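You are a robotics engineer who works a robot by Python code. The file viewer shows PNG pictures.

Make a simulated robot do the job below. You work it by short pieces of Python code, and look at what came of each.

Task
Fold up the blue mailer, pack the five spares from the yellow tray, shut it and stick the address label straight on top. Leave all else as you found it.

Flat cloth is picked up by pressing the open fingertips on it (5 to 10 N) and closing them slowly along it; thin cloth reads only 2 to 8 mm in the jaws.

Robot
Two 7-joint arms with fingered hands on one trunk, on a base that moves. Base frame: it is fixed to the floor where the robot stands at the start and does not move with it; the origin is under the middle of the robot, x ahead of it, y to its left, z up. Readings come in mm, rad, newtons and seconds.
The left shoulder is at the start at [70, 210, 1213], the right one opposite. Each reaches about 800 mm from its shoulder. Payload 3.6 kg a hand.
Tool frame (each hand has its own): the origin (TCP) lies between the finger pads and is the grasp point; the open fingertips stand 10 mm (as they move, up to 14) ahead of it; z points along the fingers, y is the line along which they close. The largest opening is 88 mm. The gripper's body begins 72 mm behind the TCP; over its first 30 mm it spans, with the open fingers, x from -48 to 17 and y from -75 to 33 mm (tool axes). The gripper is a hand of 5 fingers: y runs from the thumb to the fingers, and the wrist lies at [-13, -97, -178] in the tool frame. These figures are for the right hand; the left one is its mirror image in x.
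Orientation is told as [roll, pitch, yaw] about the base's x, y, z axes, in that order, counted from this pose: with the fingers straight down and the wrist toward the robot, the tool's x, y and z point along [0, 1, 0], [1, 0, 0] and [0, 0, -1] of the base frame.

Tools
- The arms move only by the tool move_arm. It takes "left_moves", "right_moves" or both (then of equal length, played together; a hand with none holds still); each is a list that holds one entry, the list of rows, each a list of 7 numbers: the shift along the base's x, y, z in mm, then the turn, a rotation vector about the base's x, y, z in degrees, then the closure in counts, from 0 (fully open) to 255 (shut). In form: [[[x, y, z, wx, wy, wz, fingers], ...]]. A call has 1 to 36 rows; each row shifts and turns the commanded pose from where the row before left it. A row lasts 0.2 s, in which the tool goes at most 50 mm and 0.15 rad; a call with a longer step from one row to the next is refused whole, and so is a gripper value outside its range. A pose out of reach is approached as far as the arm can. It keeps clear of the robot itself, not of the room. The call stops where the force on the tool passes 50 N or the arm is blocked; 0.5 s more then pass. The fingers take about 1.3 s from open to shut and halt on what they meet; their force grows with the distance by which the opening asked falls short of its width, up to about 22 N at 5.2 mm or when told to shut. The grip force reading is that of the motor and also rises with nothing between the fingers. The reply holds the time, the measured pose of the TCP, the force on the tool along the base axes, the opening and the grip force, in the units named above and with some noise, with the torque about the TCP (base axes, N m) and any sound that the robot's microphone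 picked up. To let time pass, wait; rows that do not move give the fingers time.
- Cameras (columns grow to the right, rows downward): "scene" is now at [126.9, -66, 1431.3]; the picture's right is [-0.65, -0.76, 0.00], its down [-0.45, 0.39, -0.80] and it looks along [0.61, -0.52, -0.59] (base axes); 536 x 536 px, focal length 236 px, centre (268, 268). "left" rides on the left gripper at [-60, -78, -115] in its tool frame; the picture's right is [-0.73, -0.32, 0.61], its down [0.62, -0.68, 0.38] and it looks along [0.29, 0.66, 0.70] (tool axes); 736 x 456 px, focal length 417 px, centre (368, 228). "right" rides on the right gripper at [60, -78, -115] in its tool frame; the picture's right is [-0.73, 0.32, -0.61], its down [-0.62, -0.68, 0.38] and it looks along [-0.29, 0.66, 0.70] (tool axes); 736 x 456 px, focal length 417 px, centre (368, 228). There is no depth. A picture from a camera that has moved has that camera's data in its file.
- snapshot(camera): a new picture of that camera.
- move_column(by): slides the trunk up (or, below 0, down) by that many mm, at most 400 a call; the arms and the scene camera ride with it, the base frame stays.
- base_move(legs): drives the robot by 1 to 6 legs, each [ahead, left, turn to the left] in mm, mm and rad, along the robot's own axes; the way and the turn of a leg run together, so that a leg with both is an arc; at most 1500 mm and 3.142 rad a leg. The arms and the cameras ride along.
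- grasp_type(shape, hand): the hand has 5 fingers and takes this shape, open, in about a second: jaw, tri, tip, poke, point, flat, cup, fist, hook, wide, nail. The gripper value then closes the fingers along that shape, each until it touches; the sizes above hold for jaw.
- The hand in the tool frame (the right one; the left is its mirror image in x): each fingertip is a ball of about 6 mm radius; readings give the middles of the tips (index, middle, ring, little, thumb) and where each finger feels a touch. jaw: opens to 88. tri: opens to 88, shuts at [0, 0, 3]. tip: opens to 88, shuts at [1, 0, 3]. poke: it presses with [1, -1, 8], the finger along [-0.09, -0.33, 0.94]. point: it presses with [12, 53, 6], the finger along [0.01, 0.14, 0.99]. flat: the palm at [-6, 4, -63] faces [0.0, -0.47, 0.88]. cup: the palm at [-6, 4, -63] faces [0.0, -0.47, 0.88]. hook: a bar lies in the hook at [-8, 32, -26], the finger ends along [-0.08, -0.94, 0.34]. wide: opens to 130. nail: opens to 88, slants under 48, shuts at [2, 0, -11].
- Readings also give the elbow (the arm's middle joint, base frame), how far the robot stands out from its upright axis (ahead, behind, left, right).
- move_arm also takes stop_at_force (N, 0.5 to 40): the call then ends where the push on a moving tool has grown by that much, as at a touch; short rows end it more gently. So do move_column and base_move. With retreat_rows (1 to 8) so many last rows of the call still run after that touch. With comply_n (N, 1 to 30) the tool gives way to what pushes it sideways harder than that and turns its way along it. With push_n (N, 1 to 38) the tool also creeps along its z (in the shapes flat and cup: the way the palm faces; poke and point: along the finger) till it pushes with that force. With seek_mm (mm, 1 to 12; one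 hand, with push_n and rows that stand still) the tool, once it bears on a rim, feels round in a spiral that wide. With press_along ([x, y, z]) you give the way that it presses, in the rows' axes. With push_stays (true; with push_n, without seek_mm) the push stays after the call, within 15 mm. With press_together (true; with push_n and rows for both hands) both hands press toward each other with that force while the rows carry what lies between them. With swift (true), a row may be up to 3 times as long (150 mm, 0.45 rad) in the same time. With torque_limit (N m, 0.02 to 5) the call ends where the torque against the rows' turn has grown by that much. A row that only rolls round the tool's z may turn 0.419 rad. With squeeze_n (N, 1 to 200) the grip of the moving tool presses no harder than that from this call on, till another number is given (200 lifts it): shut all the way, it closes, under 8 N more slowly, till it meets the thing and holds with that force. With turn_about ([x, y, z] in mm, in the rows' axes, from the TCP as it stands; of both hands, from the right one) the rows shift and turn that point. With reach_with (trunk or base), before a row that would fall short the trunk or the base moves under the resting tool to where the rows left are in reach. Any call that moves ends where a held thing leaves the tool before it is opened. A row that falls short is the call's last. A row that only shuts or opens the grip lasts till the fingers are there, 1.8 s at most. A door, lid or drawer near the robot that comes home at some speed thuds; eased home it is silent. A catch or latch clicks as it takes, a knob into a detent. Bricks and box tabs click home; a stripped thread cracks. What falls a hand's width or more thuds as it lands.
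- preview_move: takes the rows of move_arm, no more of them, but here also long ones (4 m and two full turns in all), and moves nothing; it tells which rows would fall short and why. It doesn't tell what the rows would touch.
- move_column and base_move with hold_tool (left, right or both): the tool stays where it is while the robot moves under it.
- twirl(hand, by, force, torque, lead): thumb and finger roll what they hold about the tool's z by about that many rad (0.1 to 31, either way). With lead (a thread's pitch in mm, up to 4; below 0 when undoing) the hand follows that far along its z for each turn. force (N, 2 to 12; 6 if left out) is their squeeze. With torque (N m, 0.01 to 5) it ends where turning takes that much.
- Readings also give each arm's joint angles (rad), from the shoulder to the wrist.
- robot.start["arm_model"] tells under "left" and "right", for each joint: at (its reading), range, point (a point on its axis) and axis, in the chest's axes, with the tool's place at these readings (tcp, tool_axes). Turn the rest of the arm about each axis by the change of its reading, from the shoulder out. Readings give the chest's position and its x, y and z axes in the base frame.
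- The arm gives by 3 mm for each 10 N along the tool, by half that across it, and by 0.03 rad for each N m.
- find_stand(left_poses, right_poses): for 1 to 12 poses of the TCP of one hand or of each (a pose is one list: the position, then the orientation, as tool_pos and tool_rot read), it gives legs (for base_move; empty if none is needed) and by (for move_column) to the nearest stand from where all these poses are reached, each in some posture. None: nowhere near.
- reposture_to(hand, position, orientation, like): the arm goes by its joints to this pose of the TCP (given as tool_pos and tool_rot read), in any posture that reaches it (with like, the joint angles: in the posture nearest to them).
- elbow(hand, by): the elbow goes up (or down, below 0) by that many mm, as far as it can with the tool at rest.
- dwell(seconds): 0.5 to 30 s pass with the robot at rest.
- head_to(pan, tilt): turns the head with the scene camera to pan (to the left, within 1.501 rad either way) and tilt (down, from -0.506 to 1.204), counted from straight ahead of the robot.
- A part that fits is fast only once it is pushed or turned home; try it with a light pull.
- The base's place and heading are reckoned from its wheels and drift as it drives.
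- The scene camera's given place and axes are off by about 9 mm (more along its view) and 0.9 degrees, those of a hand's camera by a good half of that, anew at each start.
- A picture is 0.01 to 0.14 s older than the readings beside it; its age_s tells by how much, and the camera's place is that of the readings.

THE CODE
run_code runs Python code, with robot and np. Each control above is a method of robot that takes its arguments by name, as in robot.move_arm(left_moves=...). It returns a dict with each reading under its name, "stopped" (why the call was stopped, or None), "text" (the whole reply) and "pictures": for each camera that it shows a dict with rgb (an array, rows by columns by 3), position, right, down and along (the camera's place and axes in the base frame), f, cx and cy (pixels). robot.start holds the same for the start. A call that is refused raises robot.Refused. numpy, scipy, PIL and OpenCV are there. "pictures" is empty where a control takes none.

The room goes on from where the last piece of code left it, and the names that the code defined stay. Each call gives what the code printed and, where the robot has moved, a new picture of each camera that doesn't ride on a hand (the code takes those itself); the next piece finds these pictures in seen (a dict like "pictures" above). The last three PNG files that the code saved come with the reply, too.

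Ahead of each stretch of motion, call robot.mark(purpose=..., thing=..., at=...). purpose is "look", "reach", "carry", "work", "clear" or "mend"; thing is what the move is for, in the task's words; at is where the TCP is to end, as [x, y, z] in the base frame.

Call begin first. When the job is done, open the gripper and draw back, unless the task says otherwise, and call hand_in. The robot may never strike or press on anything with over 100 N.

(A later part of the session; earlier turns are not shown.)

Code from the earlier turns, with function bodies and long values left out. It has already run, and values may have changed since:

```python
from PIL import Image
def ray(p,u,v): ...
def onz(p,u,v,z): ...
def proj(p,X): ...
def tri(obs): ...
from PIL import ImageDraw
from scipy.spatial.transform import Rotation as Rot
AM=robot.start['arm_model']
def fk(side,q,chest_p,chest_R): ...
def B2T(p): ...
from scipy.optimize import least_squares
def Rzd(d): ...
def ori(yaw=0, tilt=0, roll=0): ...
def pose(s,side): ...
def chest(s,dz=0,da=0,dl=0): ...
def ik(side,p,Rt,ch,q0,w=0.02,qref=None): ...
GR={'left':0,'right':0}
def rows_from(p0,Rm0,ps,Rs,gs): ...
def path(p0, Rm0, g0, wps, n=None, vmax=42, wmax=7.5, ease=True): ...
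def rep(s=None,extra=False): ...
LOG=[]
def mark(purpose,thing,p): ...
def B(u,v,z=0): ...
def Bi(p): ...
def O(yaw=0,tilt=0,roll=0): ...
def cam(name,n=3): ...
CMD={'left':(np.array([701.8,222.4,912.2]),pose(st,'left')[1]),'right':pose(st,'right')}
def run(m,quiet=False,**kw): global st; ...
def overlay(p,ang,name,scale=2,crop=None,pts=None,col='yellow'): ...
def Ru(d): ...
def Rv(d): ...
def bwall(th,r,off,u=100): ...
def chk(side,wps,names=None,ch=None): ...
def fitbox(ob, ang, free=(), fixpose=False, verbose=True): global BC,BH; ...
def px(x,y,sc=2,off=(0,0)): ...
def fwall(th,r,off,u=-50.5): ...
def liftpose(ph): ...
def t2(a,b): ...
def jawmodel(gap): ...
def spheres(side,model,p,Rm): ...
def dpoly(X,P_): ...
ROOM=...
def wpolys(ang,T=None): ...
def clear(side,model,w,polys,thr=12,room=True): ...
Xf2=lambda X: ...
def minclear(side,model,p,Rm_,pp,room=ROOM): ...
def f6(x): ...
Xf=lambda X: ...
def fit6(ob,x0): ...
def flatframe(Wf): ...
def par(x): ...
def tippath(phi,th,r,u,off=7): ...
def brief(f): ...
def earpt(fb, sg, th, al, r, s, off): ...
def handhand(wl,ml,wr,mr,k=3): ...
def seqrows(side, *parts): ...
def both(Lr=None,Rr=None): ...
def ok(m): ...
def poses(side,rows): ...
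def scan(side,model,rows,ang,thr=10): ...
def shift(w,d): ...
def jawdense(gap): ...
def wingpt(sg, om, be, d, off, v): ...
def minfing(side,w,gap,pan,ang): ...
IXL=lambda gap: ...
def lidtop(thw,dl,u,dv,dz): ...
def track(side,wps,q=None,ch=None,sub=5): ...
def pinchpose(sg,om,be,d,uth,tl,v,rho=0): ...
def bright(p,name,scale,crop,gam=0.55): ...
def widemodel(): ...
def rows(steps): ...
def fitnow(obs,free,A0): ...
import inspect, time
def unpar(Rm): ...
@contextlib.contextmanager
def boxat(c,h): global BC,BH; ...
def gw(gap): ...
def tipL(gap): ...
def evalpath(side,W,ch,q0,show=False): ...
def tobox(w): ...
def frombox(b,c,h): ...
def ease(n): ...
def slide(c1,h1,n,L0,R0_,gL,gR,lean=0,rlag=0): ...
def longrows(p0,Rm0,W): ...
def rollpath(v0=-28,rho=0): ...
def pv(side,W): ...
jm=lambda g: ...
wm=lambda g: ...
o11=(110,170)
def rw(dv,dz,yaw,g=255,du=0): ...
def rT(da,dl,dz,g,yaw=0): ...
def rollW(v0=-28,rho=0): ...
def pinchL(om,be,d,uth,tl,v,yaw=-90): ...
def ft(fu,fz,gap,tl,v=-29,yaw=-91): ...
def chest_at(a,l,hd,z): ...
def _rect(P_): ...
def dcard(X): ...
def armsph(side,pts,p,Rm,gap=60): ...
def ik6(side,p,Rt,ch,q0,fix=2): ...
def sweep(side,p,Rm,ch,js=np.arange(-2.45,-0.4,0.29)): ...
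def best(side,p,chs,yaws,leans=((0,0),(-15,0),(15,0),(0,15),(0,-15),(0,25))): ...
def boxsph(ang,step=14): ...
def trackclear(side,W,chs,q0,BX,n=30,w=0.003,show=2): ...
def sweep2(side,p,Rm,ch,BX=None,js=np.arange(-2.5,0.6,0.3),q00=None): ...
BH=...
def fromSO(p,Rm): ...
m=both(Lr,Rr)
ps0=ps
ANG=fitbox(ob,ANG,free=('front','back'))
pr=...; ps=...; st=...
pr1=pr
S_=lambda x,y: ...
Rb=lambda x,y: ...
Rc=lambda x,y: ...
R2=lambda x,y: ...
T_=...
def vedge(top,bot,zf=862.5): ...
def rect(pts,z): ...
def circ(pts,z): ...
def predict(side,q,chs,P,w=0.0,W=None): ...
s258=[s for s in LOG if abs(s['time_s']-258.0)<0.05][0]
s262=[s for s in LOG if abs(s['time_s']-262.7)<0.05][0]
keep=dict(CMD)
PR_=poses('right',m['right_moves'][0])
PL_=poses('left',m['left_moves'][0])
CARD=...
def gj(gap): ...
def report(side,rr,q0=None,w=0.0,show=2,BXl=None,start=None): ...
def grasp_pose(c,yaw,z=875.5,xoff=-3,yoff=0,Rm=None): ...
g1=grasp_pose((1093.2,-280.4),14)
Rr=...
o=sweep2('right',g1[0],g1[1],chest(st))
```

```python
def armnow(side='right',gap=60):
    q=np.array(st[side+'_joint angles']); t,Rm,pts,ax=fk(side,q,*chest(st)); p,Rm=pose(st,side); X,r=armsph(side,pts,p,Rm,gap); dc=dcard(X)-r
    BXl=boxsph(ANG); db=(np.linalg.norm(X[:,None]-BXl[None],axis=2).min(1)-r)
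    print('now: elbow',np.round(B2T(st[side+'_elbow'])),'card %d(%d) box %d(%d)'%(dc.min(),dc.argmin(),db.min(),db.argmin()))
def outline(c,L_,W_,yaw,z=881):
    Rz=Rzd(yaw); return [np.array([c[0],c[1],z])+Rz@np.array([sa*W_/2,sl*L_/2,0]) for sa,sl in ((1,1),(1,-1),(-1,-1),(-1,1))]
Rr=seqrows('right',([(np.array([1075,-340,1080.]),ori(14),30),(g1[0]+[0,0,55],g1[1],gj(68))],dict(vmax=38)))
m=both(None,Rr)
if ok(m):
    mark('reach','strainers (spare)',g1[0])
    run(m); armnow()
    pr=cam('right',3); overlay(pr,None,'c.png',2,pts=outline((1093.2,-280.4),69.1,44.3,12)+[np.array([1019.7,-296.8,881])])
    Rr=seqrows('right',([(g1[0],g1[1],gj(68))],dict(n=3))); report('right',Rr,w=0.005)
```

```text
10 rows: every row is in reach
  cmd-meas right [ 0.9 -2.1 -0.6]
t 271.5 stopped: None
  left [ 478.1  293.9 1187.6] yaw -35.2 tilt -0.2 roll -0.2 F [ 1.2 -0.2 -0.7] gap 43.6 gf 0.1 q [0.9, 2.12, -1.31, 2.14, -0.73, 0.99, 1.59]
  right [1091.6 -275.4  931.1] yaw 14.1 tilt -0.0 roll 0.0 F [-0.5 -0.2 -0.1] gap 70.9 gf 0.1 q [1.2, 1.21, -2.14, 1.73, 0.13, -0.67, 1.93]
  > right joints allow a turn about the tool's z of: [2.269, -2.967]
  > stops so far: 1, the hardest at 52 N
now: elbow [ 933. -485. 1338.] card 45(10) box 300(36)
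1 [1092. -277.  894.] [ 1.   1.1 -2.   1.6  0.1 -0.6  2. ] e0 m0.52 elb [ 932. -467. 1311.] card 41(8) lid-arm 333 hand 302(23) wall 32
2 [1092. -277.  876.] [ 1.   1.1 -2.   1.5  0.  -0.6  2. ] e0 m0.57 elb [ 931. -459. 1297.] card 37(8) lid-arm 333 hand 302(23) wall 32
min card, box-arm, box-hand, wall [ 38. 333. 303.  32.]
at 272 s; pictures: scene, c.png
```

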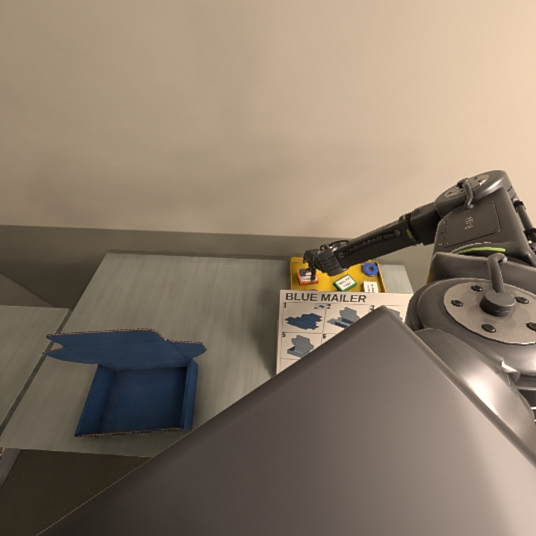

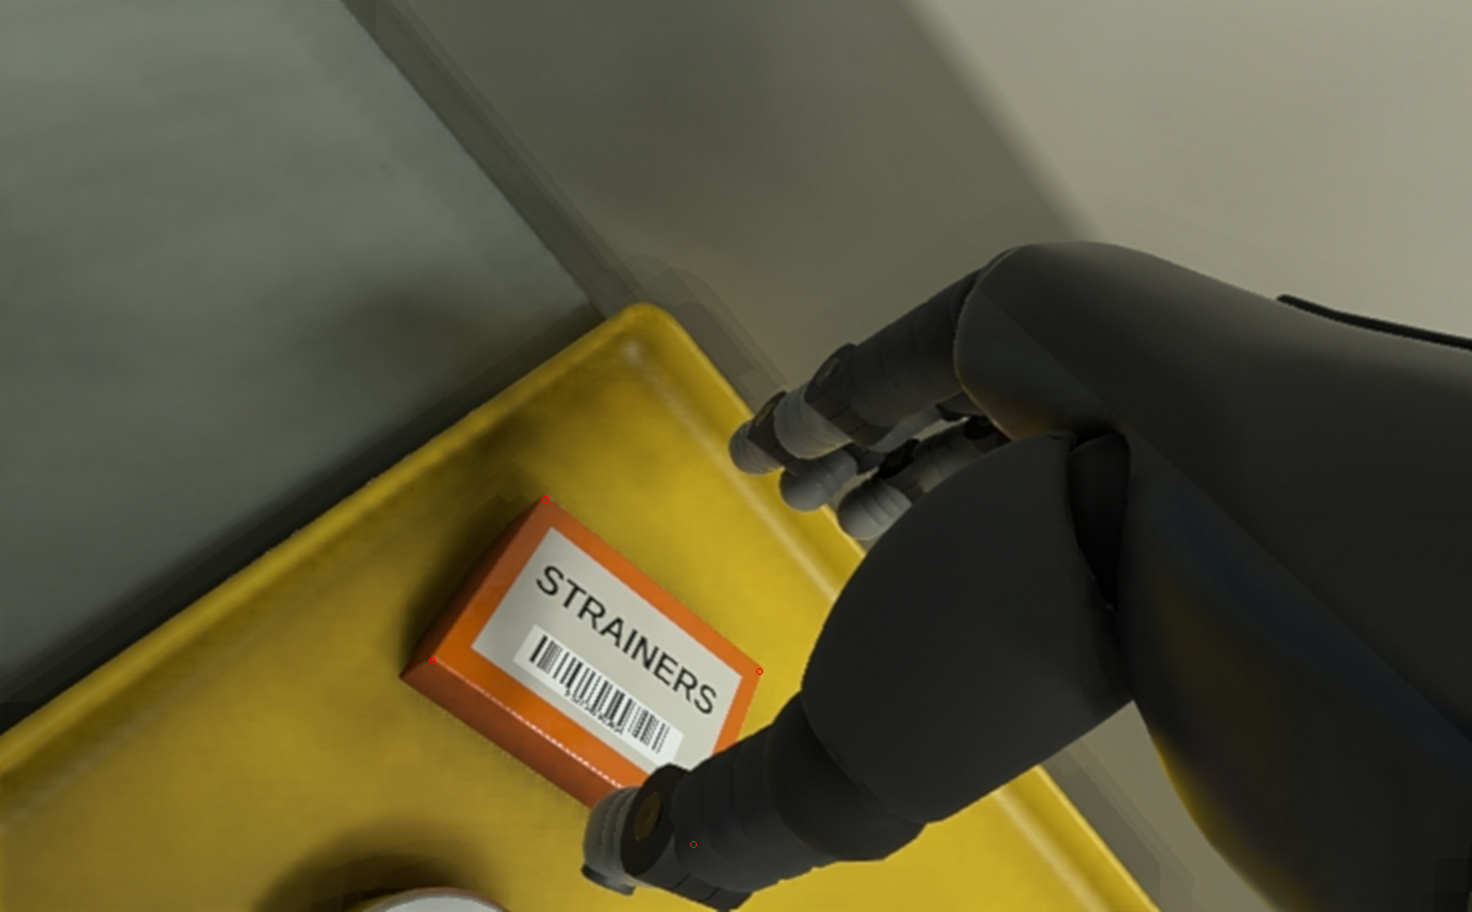

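```python
for z in (881,886,890): c_=circ([(pr1,)+px(x,y,6,(0,140)) for x,y in [(0,520),(80,511),(190,535),(275,610),(297,690),(255,780),(170,832),(60,853)]],z)[0]; print(z,c_,[round(float(np.linalg.norm(onz(pr,x/2,y/2,z)[:2]-c_[:2])),1) for x,y in [(440,887),(365,911),(502,911)]])
def carry(p0,R0c,u,v,yawb,lean,g,zp=15):
    Rp=Ru(lean)@O(yawb); pp=B(u,v,zp); y0=np.degrees(np.arctan2(R0c[1,1],R0c[0,1])); y1=yawb+BH
    return [(p0+[0,0,45],R0c,g),(np.array([min(p0[0],1075),min(p0[1]+50,-240) if p0[1]>-400 else p0[1]+70,1060.]),ori(y0+0.3*(y1-y0)),g),
            (np.array([950,-100,1170.]),ori(y0+0.7*(y1-y0)),g),(B(u*0.5+45,50,335),O(yawb-5),g),(B(u*0.8,-20,300),Ru(lean*0.6)@O(yawb),g),(B(u,v-18,130),Rp,g),(B(u,v,zp+25),Rp,g)],(pp,Rp,g)
qg,_=report('right',seqrows('right',([(g1[0],g1[1],gj(58))],dict(n=3))),w=0.005,show=0)
for lean in (0,12):
    W,pl_=carry(g1[0],g1[1],-62,22,88,lean,255)
    rr=rows_from(g1[0],g1[1],*path(g1[0],g1[1],255,W+[pl_],vmax=42)); print(lean,len(rr)); report('right',rr,q0=qg,w=0.005,start=g1)
    print(pv('right',[(g1[0],g1[1],0)]+W+[pl_]))
```

```text
881 [1019.7 -296.8   24.5] [24.5, 24.4, 23.7]
886 [1018.6 -298.2   24.3] [26.3, 26.9, 24.1]
890 [1017.8 -299.4   24. ] [27.8, 28.9, 24.7]
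min card, box-arm, box-hand, wall [ 38. 333. 303.  33.]
0 30
1 [1092. -277.  936.] [ 1.1  1.2 -2.   1.7  0.2 -0.6  1.8] e0 m0.58 elb [ 922. -493. 1334.] card 48(9) lid-arm 341 hand 303(23) wall 50
3 [1084. -258. 1017.] [ 1.3  1.4 -2.   1.9  0.5 -0.6  1.3] e0 m0.58 elb [ 902. -527. 1370.] card 68(36) lid-arm 360 hand 306(23) wall 53
5 [1068. -229. 1078.] [ 1.4  1.5 -1.9  2.1  0.8 -0.6  0.8] e0 m0.45 elb [ 890. -541. 1383.] card 76(36) lid-arm 361 hand 310(23) wall 66
7 [1026. -182. 1128.] [ 1.5  1.5 -1.8  2.2  1.  -0.7  0.6] e0 m0.30 elb [ 896. -535. 1388.] card 100(36) lid-arm 340 hand 297(23) wall 107
9 [ 972. -124. 1162.] [ 1.5  1.3 -1.7  2.3  1.  -0.9  0.6] e0 m0.19 elb [ 922. -505. 1390.] card 83(26) lid-arm 308 hand 237(0) wall 162
11 [ 923.  -68. 1176.] [ 1.5  1.1 -1.7  2.4  1.  -0.9  0.7] e0 m0.15 elb [ 955. -450. 1389.] card 104(26) lid-arm 255 hand 185(0) wall 168
13 [ 876.   -5. 1185.] [ 1.5  0.9 -1.7  2.3  1.  -1.   0.9] e0 m0.19 elb [ 980. -371. 1388.] card 159(26) lid-arm 202 hand 120(0) wall 144
15 [ 826.   59. 1191.] [ 1.5  0.6 -1.6  2.2  1.  -1.1  1. ] e0 m0.29 elb [ 982. -285. 1389.] card 201(3) lid-arm 160 hand 59(0) wall 141
17 [ 775.  119. 1194.] [ 1.6  0.3 -1.6  2.1  1.  -1.1  1. ] e0 m0.31 elb [ 963. -207. 1392.] card 204(3) lid-arm 137 hand 34(0) wall 160
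19 [ 716.  172. 1191.] [ 1.6  0.1 -1.7  1.9  1.  -1.1  1. ] e0 m0.32 elb [ 927. -140. 1392.] card 205(3) lid-arm 135 hand 39(6) wall 197
21 [ 664.  210. 1157.] [ 1.5 -0.1 -1.7  1.7  1.  -1.   1. ] e0 m0.28 elb [ 885.  -94. 1372.] card 194(4) lid-arm 120 hand 54(9) wall 238
23 [ 671.  219. 1089.] [ 1.4 -0.1 -1.8  1.6  0.8 -0.9  1. ] e0 m0.26 elb [ 876.  -94. 1331.] card 156(4) lid-arm 61 hand 40(19) wall 248
25 [ 684.  223. 1001.] [ 1.2 -0.2 -1.9  1.4  0.7 -0.8  0.9] e0 m0.24 elb [ 857. -101. 1277.] card 106(4) lid-arm 8 hand 24(19) wall 267
27 [702. 226. 924.] [ 1.  -0.2 -1.9  1.1  0.7 -0.6  0.8] e0 m0.20 elb [ 828. -108. 1235.] card 77(4) lid-arm -26 hand 13(21) wall 295
29 [704. 226. 875.] [ 0.9 -0.3 -1.9  0.8  0.7 -0.5  0.7] e0 m0.13 elb [ 794. -107. 1209.] card 79(4) lid-arm -22 hand 7(22) wall 330
min card, box-arm, box-hand, wall [ 41. -27.   6.  51.]
every row is in reach
12 30
1 [1092. -277.  936.] [ 1.1  1.2 -2.   1.7  0.2 -0.6  1.8] e0 m0.58 elb [ 922. -493. 1334.] card 48(9) lid-arm 341 hand 303(23) wall 50
3 [1084. -258. 1017.] [ 1.3  1.4 -2.   1.9  0.5 -0.6  1.3] e0 m0.58 elb [ 902. -527. 1370.] card 68(36) lid-arm 360 hand 306(23) wall 53
5 [1068. -229. 1078.] [ 1.4  1.5 -1.9  2.1  0.8 -0.6  0.8] e0 m0.45 elb [ 890. -541. 1383.] card 76(36) lid-arm 361 hand 310(23) wall 66
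7 [1026. -182. 1128.] [ 1.5  1.5 -1.8  2.2  1.  -0.7  0.6] e0 m0.30 elb [ 896. -535. 1388.] card 100(36) lid-arm 340 hand 297(23) wall 107
9 [ 972. -124. 1162.] [ 1.5  1.3 -1.7  2.3  1.  -0.9  0.6] e0 m0.19 elb [ 922. -505. 1390.] card 83(26) lid-arm 308 hand 237(0) wall 162
11 [ 923.  -68. 1176.] [ 1.5  1.1 -1.7  2.4  1.  -0.9  0.7] e0 m0.15 elb [ 955. -450. 1389.] card 104(26) lid-arm 255 hand 185(0) wall 168
13 [ 876.   -5. 1185.] [ 1.5  0.9 -1.7  2.3  1.  -1.   0.9] e0 m0.19 elb [ 980. -371. 1388.] card 159(26) lid-arm 202 hand 120(0) wall 144
15 [ 826.   59. 1191.] [ 1.5  0.6 -1.6  2.2  1.  -1.1  1. ] e0 m0.29 elb [ 982. -285. 1389.] card 201(3) lid-arm 160 hand 59(0) wall 141
17 [ 775.  119. 1194.] [ 1.6  0.3 -1.6  2.1  1.  -1.1  1. ] e0 m0.31 elb [ 963. -207. 1392.] card 204(3) lid-arm 137 hand 34(0) wall 160
19 [ 716.  172. 1191.] [ 1.6  0.1 -1.7  1.9  1.  -1.1  1. ] e0 m0.30 elb [ 925. -136. 1396.] card 208(3) lid-arm 137 hand 40(6) wall 199
21 [ 664.  210. 1157.] [ 1.5 -0.2 -1.7  1.7  0.9 -1.1  1. ] e0 m0.23 elb [ 874.  -83. 1384.] card 208(3) lid-arm 130 hand 58(9) wall 250
23 [ 671.  219. 1089.] [ 1.4 -0.2 -1.9  1.6  0.7 -1.   1. ] e0 m0.19 elb [ 861.  -78. 1345.] card 176(4) lid-arm 78 hand 47(9) wall 262
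25 [ 684.  223. 1001.] [ 1.2 -0.2 -2.   1.4  0.6 -0.9  1. ] e0 m0.16 elb [ 841.  -84. 1288.] card 127(4) lid-arm 29 hand 40(11) wall 282
27 [702. 226. 924.] [ 1.  -0.3 -2.   1.1  0.4 -0.8  1. ] e0 m0.14 elb [ 815.  -96. 1239.] card 92(4) lid-arm -6 hand 18(9) wall 308
29 [704. 226. 875.] [ 0.9 -0.3 -2.   0.9  0.4 -0.6  0.9] e0 m0.09 elb [ 781. -102. 1208.] card 89(4) lid-arm 2 hand 20(11) wall 342
min card, box-arm, box-hand, wall [41. -6. 18. 51.]
right hand would fall short: row 9 (row 9: the arm would meet the robot's body; short by 9.0 mm and 0.0 rad; the last pose is in reach with the trunk moved by -50.0 mm; with reach_with the robot looks
at 272 s; pictures: scene
```

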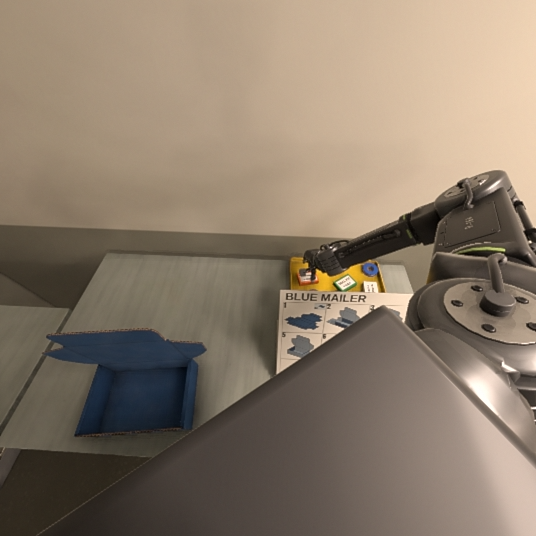

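```python
chs=chest(st); BX=boxsph(ANG,step=10)
def placeclear(u,v,yb,z=15,lean=0,j3=(-2.1,-1.8)):
    out=[]
    for zz in (z,60):
        for j in j3:
            q,e,mg,pts=ik6('right',B(u,v,zz),Ru(lean)@O(yb),chs,np.array([1.0,-0.2,j,1.1,0.5,-0.8,1.1]))
            X,r=armsph('right',pts,B(u,v,zz),Ru(lean)@O(yb),50); db=(np.linalg.norm(X[:,None]-BX[None],axis=2).min(1)-r)
            out.append((db[:13].min(),mg if e<5e-3 else -1,(dcard(X)-r).min()))
    o=np.array(out); return o[:,0].min(),o[:,1].min(),o[:,2].min()
for yb in (30,45,60,75,88):
    print('yaw',yb)
    for v in (30,5,-20,-45):
        print('  v',v,' '.join('%4d/%5.2f/%3d'%placeclear(u,v,yb) for u in (-65,-35,0,35,65)))
```

```text
yaw 30
  v 30   -5/-1.00/114   15/-1.00/ 85   21/ 0.02/ 50   29/-1.00/ 22   29/-1.00/  7
  v 5    7/-1.00/114   29/-1.00/ 95   34/-1.00/ 59   38/-1.00/ 31   30/-1.00/ 15
  v -20   16/-1.00/114   25/-1.00/106   31/-1.00/ 70   31/-1.00/ 42   30/-1.00/ 26
  v -45   15/-1.00/115   11/-1.00/114   32/-1.00/ 83   32/-1.00/ 55   32/-1.00/ 39
yaw 45
  v 30    5/-1.00/ 94    8/ 0.07/ 61   15/ 0.18/ 30   19/ 0.12/  9   23/ 0.08/ -2
  v 5   15/-1.00/102   20/ 0.05/ 69   30/ 0.13/ 37   33/ 0.07/ 14   30/ 0.03/  2
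  v -20   23/-1.00/112   33/ 0.01/ 78   33/ 0.09/ 47   34/ 0.03/ 24   29/-1.00/ 11
  v -45   14/-1.00/114   25/-1.00/ 90   31/ 0.05/ 58   31/-1.00/ 36   29/-1.00/ 23
yaw 60
  v 30   -6/ 0.03/ 74   -4/ 0.14/ 45    5/ 0.26/ 19    7/ 0.31/  3   11/ 0.27/ -6
  v 5    6/ 0.00/ 80   11/ 0.12/ 50   20/ 0.23/ 22   21/ 0.25/  4   28/ 0.22/ -6
  v -20   22/-1.00/ 88   25/ 0.09/ 57   34/ 0.20/ 28   33/ 0.21/ 10   30/ 0.17/ -1
  v -45   26/-1.00/ 98   31/ 0.05/ 67   31/ 0.16/ 39   31/ 0.16/ 20   30/ 0.12/  8
yaw 75
  v 30  -25/ 0.08/ 64  -18/ 0.19/ 37  -10/ 0.30/ 14   -7/ 0.41/ -1   -2/ 0.47/-10
  v 5   -7/ 0.06/ 67   -2/ 0.16/ 39    6/ 0.28/ 15    8/ 0.38/  1   14/ 0.42/ -8
  v -20    7/ 0.03/ 73   12/ 0.14/ 44   20/ 0.25/ 18   22/ 0.35/  1   30/ 0.36/ -8
  v -45   22/ 0.00/ 81   27/ 0.11/ 51   34/ 0.22/ 24   32/ 0.32/  7   30/ 0.31/ -3
yaw 88
  v 30  -34/ 0.09/ 62  -35/ 0.21/ 37  -24/ 0.33/ 12  -23/ 0.43/ -1  -19/ 0.47/ -8
  v 5  -23/ 0.08/ 64  -16/ 0.19/ 37   -8/ 0.30/ 15   -5/ 0.41/ -1    0/ 0.47/-10
  v -20   -5/ 0.05/ 68    0/ 0.16/ 39    7/ 0.28/ 15   10/ 0.38/  1   16/ 0.47/ -8
  v -45    8/ 0.03/ 73   14/ 0.14/ 44   22/ 0.25/ 18   23/ 0.35/  2   30/ 0.44/ -8
at 272 s; pictures: none, as the robot has not moved
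```

```python
def rot2(d): c,s=np.cos(np.radians(d)),np.sin(np.radians(d)); return np.array([[c,-s],[s,c]])
def axes(yb): 
    y=np.array([-np.sin(np.radians(yb)),np.cos(np.radians(yb))]); return np.array([-y[1],y[0]]),y   # tool x, tool y in (u,v)
ITEM={'orange':(69,44.5),'tin':(49,),'green':(69,48.5),'white':(65,45),'tape':(55,)}
def sd(pts,it,c,yb):
    d=pts-c
    if len(ITEM[it])==1: return np.linalg.norm(d,axis=1)-ITEM[it][0]/2
    x,y=axes(yb); q=np.abs(np.stack([d@x,d@y],1))-np.array(ITEM[it])/2; return np.linalg.norm(np.maximum(q,0),axis=1)+np.minimum(q.max(1),0)
def rim(it,c,yb):
    if len(ITEM[it])==1: t=np.linspace(0,2*np.pi,20); return c+np.stack([np.cos(t),np.sin(t)],1)*ITEM[it][0]/2
    x,y=axes(yb); L_,W_=np.array(ITEM[it])/2; t=np.linspace(-1,1,5)
    return np.array([c+a*L_*x+s*W_*y for a in t for s in (1,-1)]+[c+s*L_*x+a*W_*y for a in t for s in (1,-1)])
def layout_eval(X,order,win,verbose=False):
    pen=[];placed=[]
    for i,it in enumerate(order):
        u,v,yb,xo=X[4*i:4*i+4]; x,y=axes(yb); t=np.array([u,v]); w=ITEM[it][-1] if it!='tape' else 15
        c=t+xo*x if len(ITEM[it])==2 else (t-2*x if it=='tin' else t+20*y)
        h=w/2+6+3
        tips=np.array([t+5*x+h*y,t-9*x+h*y,t-23*x+h*y,t-h*y]) if it!='tape' else np.array([t-h*y])
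        k=(w+6)/88; up=np.array([t+xx*x+(26+28*k+8)*y for xx in (12,-44)]+[t-(48+6*k)*y+xx*x for xx in (12,-12)])
        R_=rim(it,c,yb); m=[113-np.abs(R_[:,0]).max()-8,R_[:,1].min()+75-6,75-R_[:,1].max()-2,113-np.abs(up[:,0]).max(),75-np.abs(up[:,1]).max()]
        for it2,c2,y2 in placed: m+=[sd(R_,it2,c2,y2).min()-2,sd(tips,it2,c2,y2).min()-6]
        lo,hi=win[it]; m+=[(u-lo)+3,(hi-u)+3,(22-(yb-45)*0.85-v)*0.6+3,(yb-48)+3,(75-yb)+3,(xo+18)+3,(3-xo)+3]
        pen+=m; placed.append((it,c,yb))
        if verbose: print(it,'tcp',np.round(t),'yaw %.0f xo %.0f'%(yb,xo),'centre',np.round(c),'min %.1f'%min(m))
    return np.array(pen),placed
from scipy.optimize import minimize
rng=np.random.default_rng(0); order=['orange','tin','green','white','tape']
win={'orange':(-52,-5),'tin':(-55,0),'green':(5,75),'white':(5,75),'tape':(0,80)}
best_=[]
t0=time.time()
while time.time()-t0<60:
    X0=np.concatenate([[rng.uniform(*win[it]),rng.uniform(-45,20),rng.uniform(48,72),rng.uniform(-15,0)] for it in order])
    s=least_squares(lambda X:np.minimum(layout_eval(X,order,win)[0]-4,0),X0,max_nfev=25)
    best_.append((layout_eval(s.x,order,win)[0].min(),s.x))
best_.sort(key=lambda b:-b[0]); print(len(best_),[round(b[0],1) for b in best_[:6]]); _,pl_=layout_eval(best_[0][1],order,win,True)
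```

```text
97 [np.float64(-0.7), np.float64(-2.3), np.float64(-3.1), np.float64(-3.7), np.float64(-3.9), np.float64(-4.0)]
orange tcp [-55.   7.] yaw 69 xo -18 centre [-48.  24.] min -0.0
tin tcp [-56. -44.] yaw 74 xo -1 centre [-55. -42.] min 2.5
green tcp [60.  5.] yaw 65 xo -19 centre [67. 22.] min 1.2
white tcp [7. 2.] yaw 69 xo -20 centre [14. 22.] min -0.7
tape tcp [ 21. -46.] yaw 74 xo -10 centre [  1. -41.] min 0.8
at 272 s; pictures: none, as the robot has not moved
```

```python
order=['orange','tin','green','tape']
win={'orange':(-48,-5),'tin':(-52,0),'green':(15,70),'tape':(15,75)}
best_=[]; t0=time.time()
while time.time()-t0<30:
    X0=np.concatenate([[rng.uniform(*win[it]),rng.uniform(-45,20),rng.uniform(48,72),rng.uniform(-15,0)] for it in order])
    s=least_squares(lambda X:np.minimum(layout_eval(X,order,win)[0]-7,0),X0,max_nfev=25)
    best_.append((layout_eval(s.x,order,win)[0].min(),s.x))
best_.sort(key=lambda b:-b[0]); print(len(best_),[round(b[0],1) for b in best_[:6]])
for k in range(3): layout_eval(best_[k][1],order,win,True); print()
X=best_[0][1]
for u,v,yb in [(-42,5,60),(-48,-42,65),(-42,5,55),(-35,8,55)]:
    W,pl_=carry(g1[0],g1[1],u,v,yb,0,255); print((u,v,yb),placeclear(u,v,yb),pv('right',[(g1[0],g1[1],0)]+W+[pl_]))
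```

```text
91 [np.float64(4.9), np.float64(4.9), np.float64(1.0), np.float64(-0.2), np.float64(-0.6), np.float64(-0.7)]
orange tcp [-26.   6.] yaw 59 xo -16 centre [-18.  20.] min 4.9
tin tcp [-49. -41.] yaw 71 xo -1 centre [-48. -39.] min 4.9
green tcp [53.  5.] yaw 59 xo -15 centre [61. 18.] min 5.8
tape tcp [ 35. -42.] yaw 72 xo -8 centre [ 16. -36.] min 5.2

orange tcp [-26.   6.] yaw 59 xo -16 centre [-18.  20.] min 4.9
tin tcp [-49. -41.] yaw 71 xo -1 centre [-48. -39.] min 4.9
green tcp [53.  5.] yaw 59 xo -15 centre [61. 18.] min 5.8
tape tcp [ 35. -42.] yaw 72 xo -1 centre [ 16. -36.] min 5.2

orange tcp [-49.   7.] yaw 60 xo -16 centre [-41.  21.] min 2.3
tin tcp [ -1. -36.] yaw 61 xo -4 centre [  0. -34.] min 1.1
green tcp [57.  4.] yaw 53 xo -4 centre [60.  7.] min 5.0
tape tcp [ 19. -41.] yaw 70 xo -3 centre [  0. -34.] min 1.0

(-42, 5, 60) (np.float64(11.187780479273606), np.float64(0.09173051743550648), np.float64(56.814352592658324)) every row is in reach
(-48, -42, 65) (np.float64(31.57116032897254), np.float64(0.03377627510641362), np.float64(72.90766858042352)) right hand would fall short: row 8, 9 (row 8: the arm would meet the robot's body; short by 33.0 mm and 0.0 rad; the last pose is in reach with the trunk moved by -50.0 mm; with reach_with the robot l
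(-42, 5, 55) (np.float64(13.802985983102573), np.float64(0.0706741858444615), np.float64(62.4436750545087)) right hand would fall short: row 9 (row 9: the arm would meet the robot's body; short by 15.0 mm and 0.0 rad; the last pose is in reach with the trunk moved by -50.0 mm; with reach_with the robot look
(-35, 8, 55) (np.float64(14.784328062464134), np.float64(0.09843840712454616), np.float64(54.8032659272414)) every row is in reach
at 272 s; pictures: scene
```

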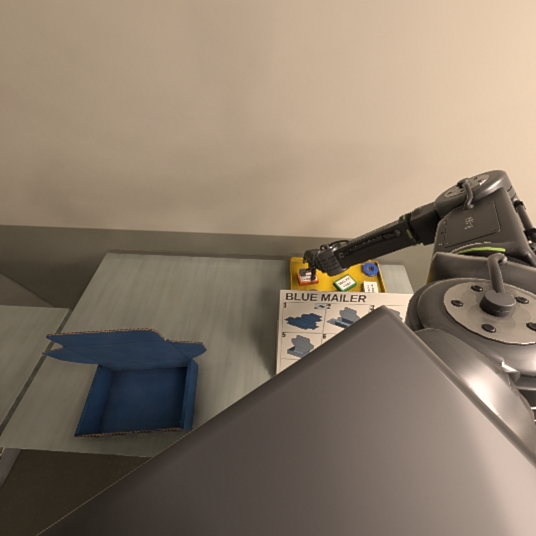

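```python
def stand_from_shoulder(sa,sl,hd): 
    b=np.array([sa,sl,0])-Rzd(hd)@np.array([67.5,-208.3,0]); return (b[0],b[1],hd,1403)
def evalpose(p,Rm,chs,j3s,q00,BXl=None,gap=50):
    o=[]
    for j in j3s:
        q0=np.array(q00,float); q,e,mg,pts=ik('right',p,Rm,chs,q0,w=0.0); q[2]=j
        q,e,mg,pts=ik6('right',p,Rm,chs,q)
        if e>5e-3: o.append('  x '); continue
        X,r=armsph('right',pts,p,Rm,gap); s='%d'%(dcard(X)-r).min()
        if BXl is not None: s+='/%d'%(np.linalg.norm(X[:13,None]-BXl[None],axis=2).min(1)-r[:13]).min()+'/%.2f'%q[1]
        o.append(s)
    return ','.join(o)
picks={'tin':(np.array([1020,-297,875.]),ori(105)),'green':(np.array([1078,-412,875.]),ori(37)),'white':(np.array([1052,-497,875.]),ori(89)),'tape':(np.array([1132,-502,873.]),ori(-30))}
places={'L':(B(-49,-41,15),O(68)),'M':(B(0,-42,15),O(62)),'R':(B(53,5,15),O(58)),'RF':(B(38,-42,15),O(65))}
for sa,sl,hd in [(675,-317,35),(675,-340,55),(660,-350,55),(675,-375,55),(660,-375,50),(650,-350,62)]:
    SS=stand_from_shoulder(sa,sl,hd); chs=chest_at(*SS); print((sa,sl,hd),np.round(SS[:2]))
    print('   ',{k:evalpose(*v,chs,(-2.2,-1.8),[1.0,1.2,-2,1.4,1.0,-0.6,0.8]) for k,v in picks.items()})
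    print('   ',{k:evalpose(*v,chs,(-2.1,-1.8),[1.0,-0.1,-2,1.1,0.5,-0.8,1.1],BX) for k,v in places.items()})
```

```text
(675, -317, 35) [ 500. -185.]
    {'tin': '43,43', 'green': '31,25', 'white': '45,37', 'tape': '54,43'}
    {'L': '104/34/-0.35,87/34/-0.28', 'M': '65/32/-0.22,50/32/-0.13', 'R': '23/26/-0.02,8/30/0.08', 'RF': '33/32/-0.09,26/32/0.00'}
(675, -340, 55) [ 466. -276.]
    {'tin': '43,43', 'green': '  x ,  x ', 'white': '48,48', 'tape': '69,65'}
    {'L': '136/34/-0.21,116/35/-0.16', 'M': '101/32/-0.07,70/32/-0.00', 'R': '62/30/0.14,25/30/0.21', 'RF': '73/32/0.04,38/32/0.12'}
(660, -350, 55) [ 451. -286.]
    {'tin': '43,43', 'green': '  x ,  x ', 'white': '48,48', 'tape': '65,59'}
    {'L': '147/34/-0.22,131/35/-0.18', 'M': '109/32/-0.07,82/32/-0.00', 'R': '69/30/0.14,36/30/0.21', 'RF': '81/32/0.05,50/32/0.13'}
(675, -375, 55) [ 466. -311.]
    {'tin': '43,43', 'green': '  x ,40', 'white': '48,48', 'tape': '70,66'}
    {'L': '  x ,  x ', 'M': '116/32/-0.18,96/32/-0.12', 'R': '71/30/0.05,42/30/0.12', 'RF': '85/32/-0.04,59/32/0.03'}
(660, -375, 50) [ 457. -293.]
    {'tin': '43,43', 'green': '  x ,35', 'white': '48,48', 'tape': '63,55'}
    {'L': '  x ,  x ', 'M': '117/32/-0.21,100/32/-0.15', 'R': '72/30/0.01,47/30/0.08', 'RF': '85/32/-0.07,63/32/-0.00'}
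(650, -350, 62) [ 434. -312.]
    {'tin': '43,43', 'green': '  x ,  x ', 'white': '43,42', 'tape': '64,61'}
    {'L': '155/34/-0.11,137/34/-0.07', 'M': '120/32/0.04,90/32/0.10', 'R': '81/30/0.24,47/30/0.31', 'RF': '93/32/0.16,59/32/0.23'}
at 272 s; pictures: none, as the robot has not moved
```

```python
def simpath(W,q,chs,w=0.005,label='',BXl=None,show=0,vmax=42):
    ps_,Rs_,gs=path(W[0][0],W[0][1],W[0][2],W[1:],vmax=vmax); P=list(zip(ps_,Rs_,gs)); o=predict('right',q,chs,P,w); rg=np.array(AM['right']['range']); mins=[]; BXl=BX if BXl is None else BXl
    for i,((q_,pts,e),(p,Rm,g)) in enumerate(zip(o,P)):
        X,r=armsph('right',pts,p,Rm,max(45,88*(1-g/255))); db=(np.linalg.norm(X[:,None]-BXl[None],axis=2).min(1)-r); dc=dcard(X)-r; mg=np.minimum(q_-rg[:,0],rg[:,1]-q_)
        mins.append((dc.min(),db[:13].min(),db[13:].min(),(1186-X[:,0]-r).min(),100*mg.min(),-e))
        if show and i%show==0: print('   ',i,np.round(p),np.round(q_,1),'elb',np.round(pts[3]),np.round(mins[-1]),dc.argmin(),mg.argmin()+1)
    print(label,len(P),'rows; card,lid-arm,hand,wall,margin,-err',np.round(np.min(mins,0)),'q',np.round(o[-1][0],1),'elb',np.round(o[-1][1][3])); return o[-1][0]
def yawof(Rm): return float(np.degrees(np.arctan2(Rm[1,1],Rm[0,1])))
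def transit(gp,gR,u,v,yawb,zp,g):
    # from a grasp in the tray to a place in the box (reverse it for the way back)
    y0=yawof(gR); y1=yawb+BH; Rp=O(yawb); far=gp[1]<-380
    ym=lambda f:ori(y0+f*(y1-y0))
    W=[(gp+[0,0,50],gR,g),(np.array([min(gp[0],1085)-5,gp[1]+(75 if far else 35),1050.]),ym(0.3),g),(np.array([985,-150 if far else -120,1165.]),ym(0.65),g),
       (B(75+0.3*u,70,335),ym(0.95),g),(B(0.8*u+5,-22,300),Rp,g),(B(u,min(v,-8)-8,140),Rp,g),(B(u,v,zp+30),Rp,g),(B(u,v,zp),Rp,g)]
    return W
SS=stand_from_shoulder(668,-345,51); chs2=chest_at(*SS); print(SS)
plan=[('tin',picks['tin'],(-49,-41,68,15)),('green',picks['green'],(53,5,58,15)),('white',picks['white'],(53,5,58,34)),('tape',picks['tape'],(36,-42,62,15))]
q=np.array([1.1,0.0,-1.9,1.1,0.5,-0.8,1.1]); last=(-26,6,58,15)
for nm,(gp,gR),pl_ in plan:
    W=transit(gp,gR,*last,100)[::-1]+[(gp,gR,100)]; q=simpath(W,q,chs2,label='to '+nm)
    W=[(gp,gR,255)]+transit(gp,gR,*pl_,255); q=simpath(W,q,chs2,label='  carry '+nm); last=pl_
```

```text
(np.float64(463.64136983264893), np.float64(-266.36991494266437), 51, 1403)
to tin 29 rows; card,lid-arm,hand,wall,margin,-err [44. 30. 14. 82.  0. -7.] q [ 0.4  1.3 -1.4  1.2  2.9 -0.6 -2.1] elb [ 923. -480. 1296.]
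  carry tin 28 rows; card,lid-arm,hand,wall,margin,-err [47. 35. 11. 83.  0. -2.] q [ 0.8 -0.2 -1.8  0.8  0.3 -0.7  1.3] elb [ 732. -118. 1205.]
to green 31 rows; card,lid-arm,hand,wall,margin,-err [  41.   47.   12.   36.    0. -218.] q [ 2.1  2.  -2.6  1.5  0.5 -0.   0.8] elb [ 836. -591. 1324.]
  carry green 31 rows; card,lid-arm,hand,wall,margin,-err [  43.   30.   13.   44.    0. -186.] q [ 1.   0.1 -2.1  1.3  0.3 -1.   1.8] elb [ 831. -151. 1229.]
to white 33 rows; card,lid-arm,hand,wall,margin,-err [-32.  42.  14.  75.   0. -15.] q [ 2.8  2.4 -2.6  0.7  1.6 -1.3 -2. ] elb [ 822. -518. 1200.]
  carry white 31 rows; card,lid-arm,hand,wall,margin,-err [-32.  43.  14.  77.   6.  -0.] q [ 1.1  0.1 -2.1  1.4  0.3 -1.   1.8] elb [ 840. -141. 1249.]
to tape 32 rows; card,lid-arm,hand,wall,margin,-err [63. 51. 16.  7.  1. -0.] q [ 0.9  1.3 -2.3  1.2  0.4 -0.5  2.7] elb [ 939. -469. 1325.]
  carry tape 32 rows; card,lid-arm,hand,wall,margin,-err [66. 33.  7.  9.  0. -5.] q [ 1.   0.  -2.1  1.3  0.3 -1.   1.7] elb [ 802. -139. 1218.]
at 272 s; pictures: none, as the robot has not moved
```

```python
picks['tin']=(np.array([1020,-297,875.]),ori(92)); picks['tape']=(np.array([1131,-503,873.]),ori(-20))
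for sa,sl,hd,plan in [(675,-317,35,[('tin',(-2,-42,62,15))]),
                      (670,-365,35,[('tin',(-2,-42,66,15)),('green',(53,5,58,15)),('white',(53,5,58,34)),('tape',(50,-42,62,15))]),
                      (670,-355,43,[('tin',(-25,-42,66,15)),('green',(53,5,58,15)),('white',(53,5,58,34)),('tape',(50,-42,62,15))])]:
    SS=stand_from_shoulder(sa,sl,hd); chs2=chest_at(*SS); print((sa,sl,hd),np.round(SS))
    q=np.array([1.1,-0.2,-1.9,1.1,0.5,-0.8,1.1]); last=(-10,6,58,15)
    for nm,pl_ in plan:
        gp,gR=picks[nm]
        W=transit(gp,gR,*last,100)[::-1]+[(gp,gR,100)]; q=simpath(W,q,chs2,label='to '+nm,w=0.01)
        W=[(gp,gR,255)]+transit(gp,gR,*pl_,255); q=simpath(W,q,chs2,label='  carry '+nm,w=0.01); last=pl_
```

```text
(675, -317, 35) [ 500. -185.   35. 1403.]
to tin 29 rows; card,lid-arm,hand,wall,margin,-err [ 25.  28.  14. 104.   0.  -4.] q [ 0.6  1.2 -1.5  1.3  2.6 -0.5 -1.9] elb [ 896. -498. 1288.]
  carry tin 28 rows; card,lid-arm,hand,wall,margin,-err [ 27.  33.   7. 104.   2.  -0.] q [ 0.8 -0.2 -2.1  1.2  0.2 -1.   1.6] elb [ 794. -126. 1193.]
(670, -365, 35) [ 495. -233.   35. 1403.]
to tin 29 rows; card,lid-arm,hand,wall,margin,-err [ 25.  42.  14. 104.   0.  -1.] q [ 0.6  1.1 -1.4  1.3  2.4 -0.4 -1.6] elb [ 897. -527. 1272.]
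  carry tin 28 rows; card,lid-arm,hand,wall,margin,-err [ 27.  34.   9. 104.  10.  -0.] q [ 0.8 -0.3 -1.9  1.   0.2 -0.8  1.3] elb [ 759. -159. 1192.]
to green 30 rows; card,lid-arm,hand,wall,margin,-err [10. 56. 10. 45.  0. -0.] q [ 0.3  1.3 -1.2  1.4 -0.3 -0.1  1.8] elb [ 866. -574. 1291.]
  carry green 31 rows; card,lid-arm,hand,wall,margin,-err [22. 30. 13. 47.  6. -0.] q [ 0.9 -0.1 -2.   1.3  0.2 -1.   1.6] elb [ 819. -183. 1204.]
to white 33 rows; card,lid-arm,hand,wall,margin,-err [ 25.  43.  14.  77.   0. -16.] q [ 0.3  1.2 -1.1  0.8  2.8 -0.9 -2.2] elb [ 868. -559. 1268.]
  carry white 31 rows; card,lid-arm,hand,wall,margin,-err [  38.  213.   14.   77.    0. -476.] q [-1.2  2.6  0.8  2.3  0.1 -1.4  2.4] elb [ 964. -342. 1494.]
to tape 32 rows; card,lid-arm,hand,wall,margin,-err [   1.  212.   16.    6.    0. -457.] q [ 0.   1.1 -0.7  1.2  0.3 -0.6  1.7] elb [ 847. -570. 1257.]
  carry tape 30 rows; card,lid-arm,hand,wall,margin,-err [18. 30.  7.  8.  0. -7.] q [ 0.8 -0.2 -2.1  1.3  0.2 -1.   1.6] elb [ 799. -176. 1197.]
(670, -355, 43) [ 479. -249.   43. 1403.]
to tin 29 rows; card,lid-arm,hand,wall,margin,-err [ 25.  39.  14. 104.   0.  -0.] q [ 0.5  1.2 -1.4  1.3  2.7 -0.4 -1.8] elb [ 909. -512. 1288.]
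  carry tin 28 rows; card,lid-arm,hand,wall,margin,-err [ 27.  34.   8. 104.   5.  -0.] q [ 0.8 -0.3 -1.9  0.9  0.3 -0.8  1.3] elb [ 747. -137. 1200.]
to green 31 rows; card,lid-arm,hand,wall,margin,-err [  41.   55.   10.   34.    0. -268.] q [ 2.   1.8 -2.6  1.6 -0.9 -0.1  2.4] elb [ 858. -596. 1363.]
  carry green 31 rows; card,lid-arm,hand,wall,margin,-err [43. 30. 13. 47.  0. -3.] q [ 0.9 -0.  -2.   1.3  0.2 -1.   1.7] elb [ 826. -171. 1213.]
to white 33 rows; card,lid-arm,hand,wall,margin,-err [ 29.  42.  14.  56.   0. -85.] q [ 0.   1.2 -0.9  0.7  2.9 -1.  -2.3] elb [ 872. -545. 1269.]
  carry white 31 rows; card,lid-arm,hand,wall,margin,-err [ 42.  42.  14.  73.   0. -58.] q [ 1.   0.  -2.   1.4  0.3 -1.   1.7] elb [ 837. -166. 1226.]
to tape 32 rows; card,lid-arm,hand,wall,margin,-err [49. 51. 16.  6.  0. -0.] q [ 0.8  1.3 -2.   1.2  0.2 -0.5  2.4] elb [ 917. -518. 1316.]
  carry tape 30 rows; card,lid-arm,hand,wall,margin,-err [52. 30.  7.  8.  0. -3.] q [ 0.9 -0.1 -2.1  1.3  0.2 -1.   1.7] elb [ 806. -162. 1206.]
at 272 s; pictures: none, as the robot has not moved
```

```python
ps=cam('scene',4); sc=6; cr_=(290,160,536,330)
a_=(np.asarray(ps['rgb'])/255.)**0.6*255; im=Image.fromarray(a_.astype(np.uint8)).crop(cr_); im=im.resize((im.width*sc,im.height*sc),Image.LANCZOS); d=ImageDraw.Draw(im)
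t,Rm,pts,ax=fk('right',np.array(st['right_joint angles']),*chest(st)); X,r=armsph('right',pts,*pose(st,'right'),70)
for c,rr in list(zip(X,r))[3:13]:
    v=c-ps['position']; e1=np.cross(v,[0,0,1.]); e1/=np.linalg.norm(e1); e2=np.cross(v,e1); e2/=np.linalg.norm(e2); tt=np.linspace(0,2*np.pi,40)
    uv=(proj(ps,c+rr*(np.cos(tt)[:,None]*e1+np.sin(tt)[:,None]*e2))-cr_[:2])*sc; d.line([tuple(x) for x in uv],fill='yellow')
im.save('a.png'); print(np.round(pts))
```

```text
[[ 638. -263. 1400.]
 [ 676. -319. 1400.]
 [ 750. -373. 1388.]
 [ 930. -482. 1338.]
 [ 968. -437. 1260.]
 [ 997. -311. 1110.]
 [1029. -303. 1066.]]
at 272 s; pictures: a.png
```

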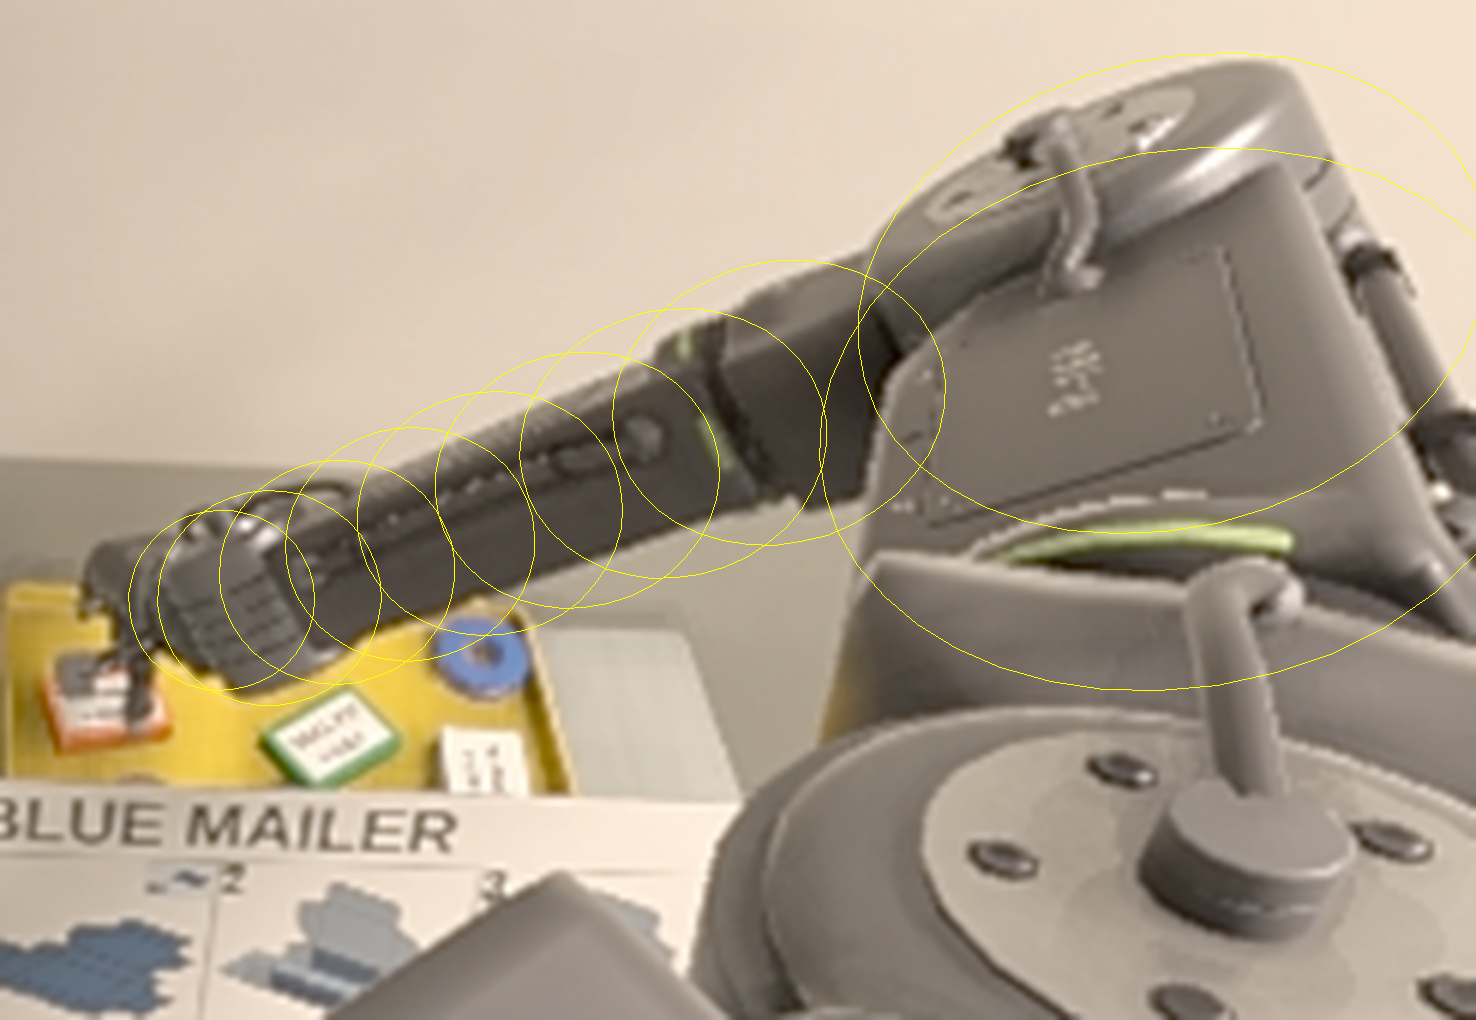

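```python
import inspect
rep(); print(CMD, GR, ANG)
```

```text
t 271.5 stopped: None
  left [ 478.1  293.9 1187.6] yaw -35.2 tilt -0.2 roll -0.2 F [ 1.2 -0.2 -0.7] gap 43.6 gf 0.1 q [0.9, 2.12, -1.31, 2.14, -0.73, 0.99, 1.59]
  right [1091.6 -275.4  931.1] yaw 14.1 tilt -0.0 roll 0.0 F [-0.5 -0.2 -0.1] gap 70.9 gf 0.1 q [1.2, 1.21, -2.14, 1.73, 0.13, -0.67, 1.93]
  > right joints allow a turn about the tool's z of: [2.269, -2.967]
  > stops so far: 1, the hardest at 52 N
{'left': (array([ 477.2,  294.8, 1187.6]), array([[ 0.6,  0.8, -0. ],
       [ 0.8, -0.6,  0. ],
       [-0. , -0. , -1. ]])), 'right': (array([1092.5, -277.5,  930.5]), array([[-0.2,  1. , -0. ],
       [ 1. ,  0.2,  0. ],
       [ 0. ,  0. , -1. ]]))} {'left': 170.0, 'right': 57.95454545454546} {'front': 89.0, 'back': 90.2, 'earBR': 90, 'earFR': 90, 'outR': 90, 'inR': 180, 'lid': 0.2, 'earBL': 90, 'earFL': 90, 'outL': 90, 'inL': 180}
at 272 s; pictures: none, as the robot has not moved
```

```python
from PIL import Image
ps_=cam('scene',3); pr_=cam('right',3); pl_=cam('left',3)
Image.fromarray(np.clip(ps_['rgb'],0,255).astype(np.uint8)).resize((1072,1072),Image.BICUBIC).save('s.png')
Image.fromarray(np.clip(pr_['rgb'],0,255).astype(np.uint8)).resize((1472,912),Image.BICUBIC).save('r.png')
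Image.fromarray(np.clip(pl_['rgb'],0,255).astype(np.uint8)).resize((1472,912),Image.BICUBIC).save('l.png')
```

```text
at 272 s; pictures: s.png, r.png, l.png
```

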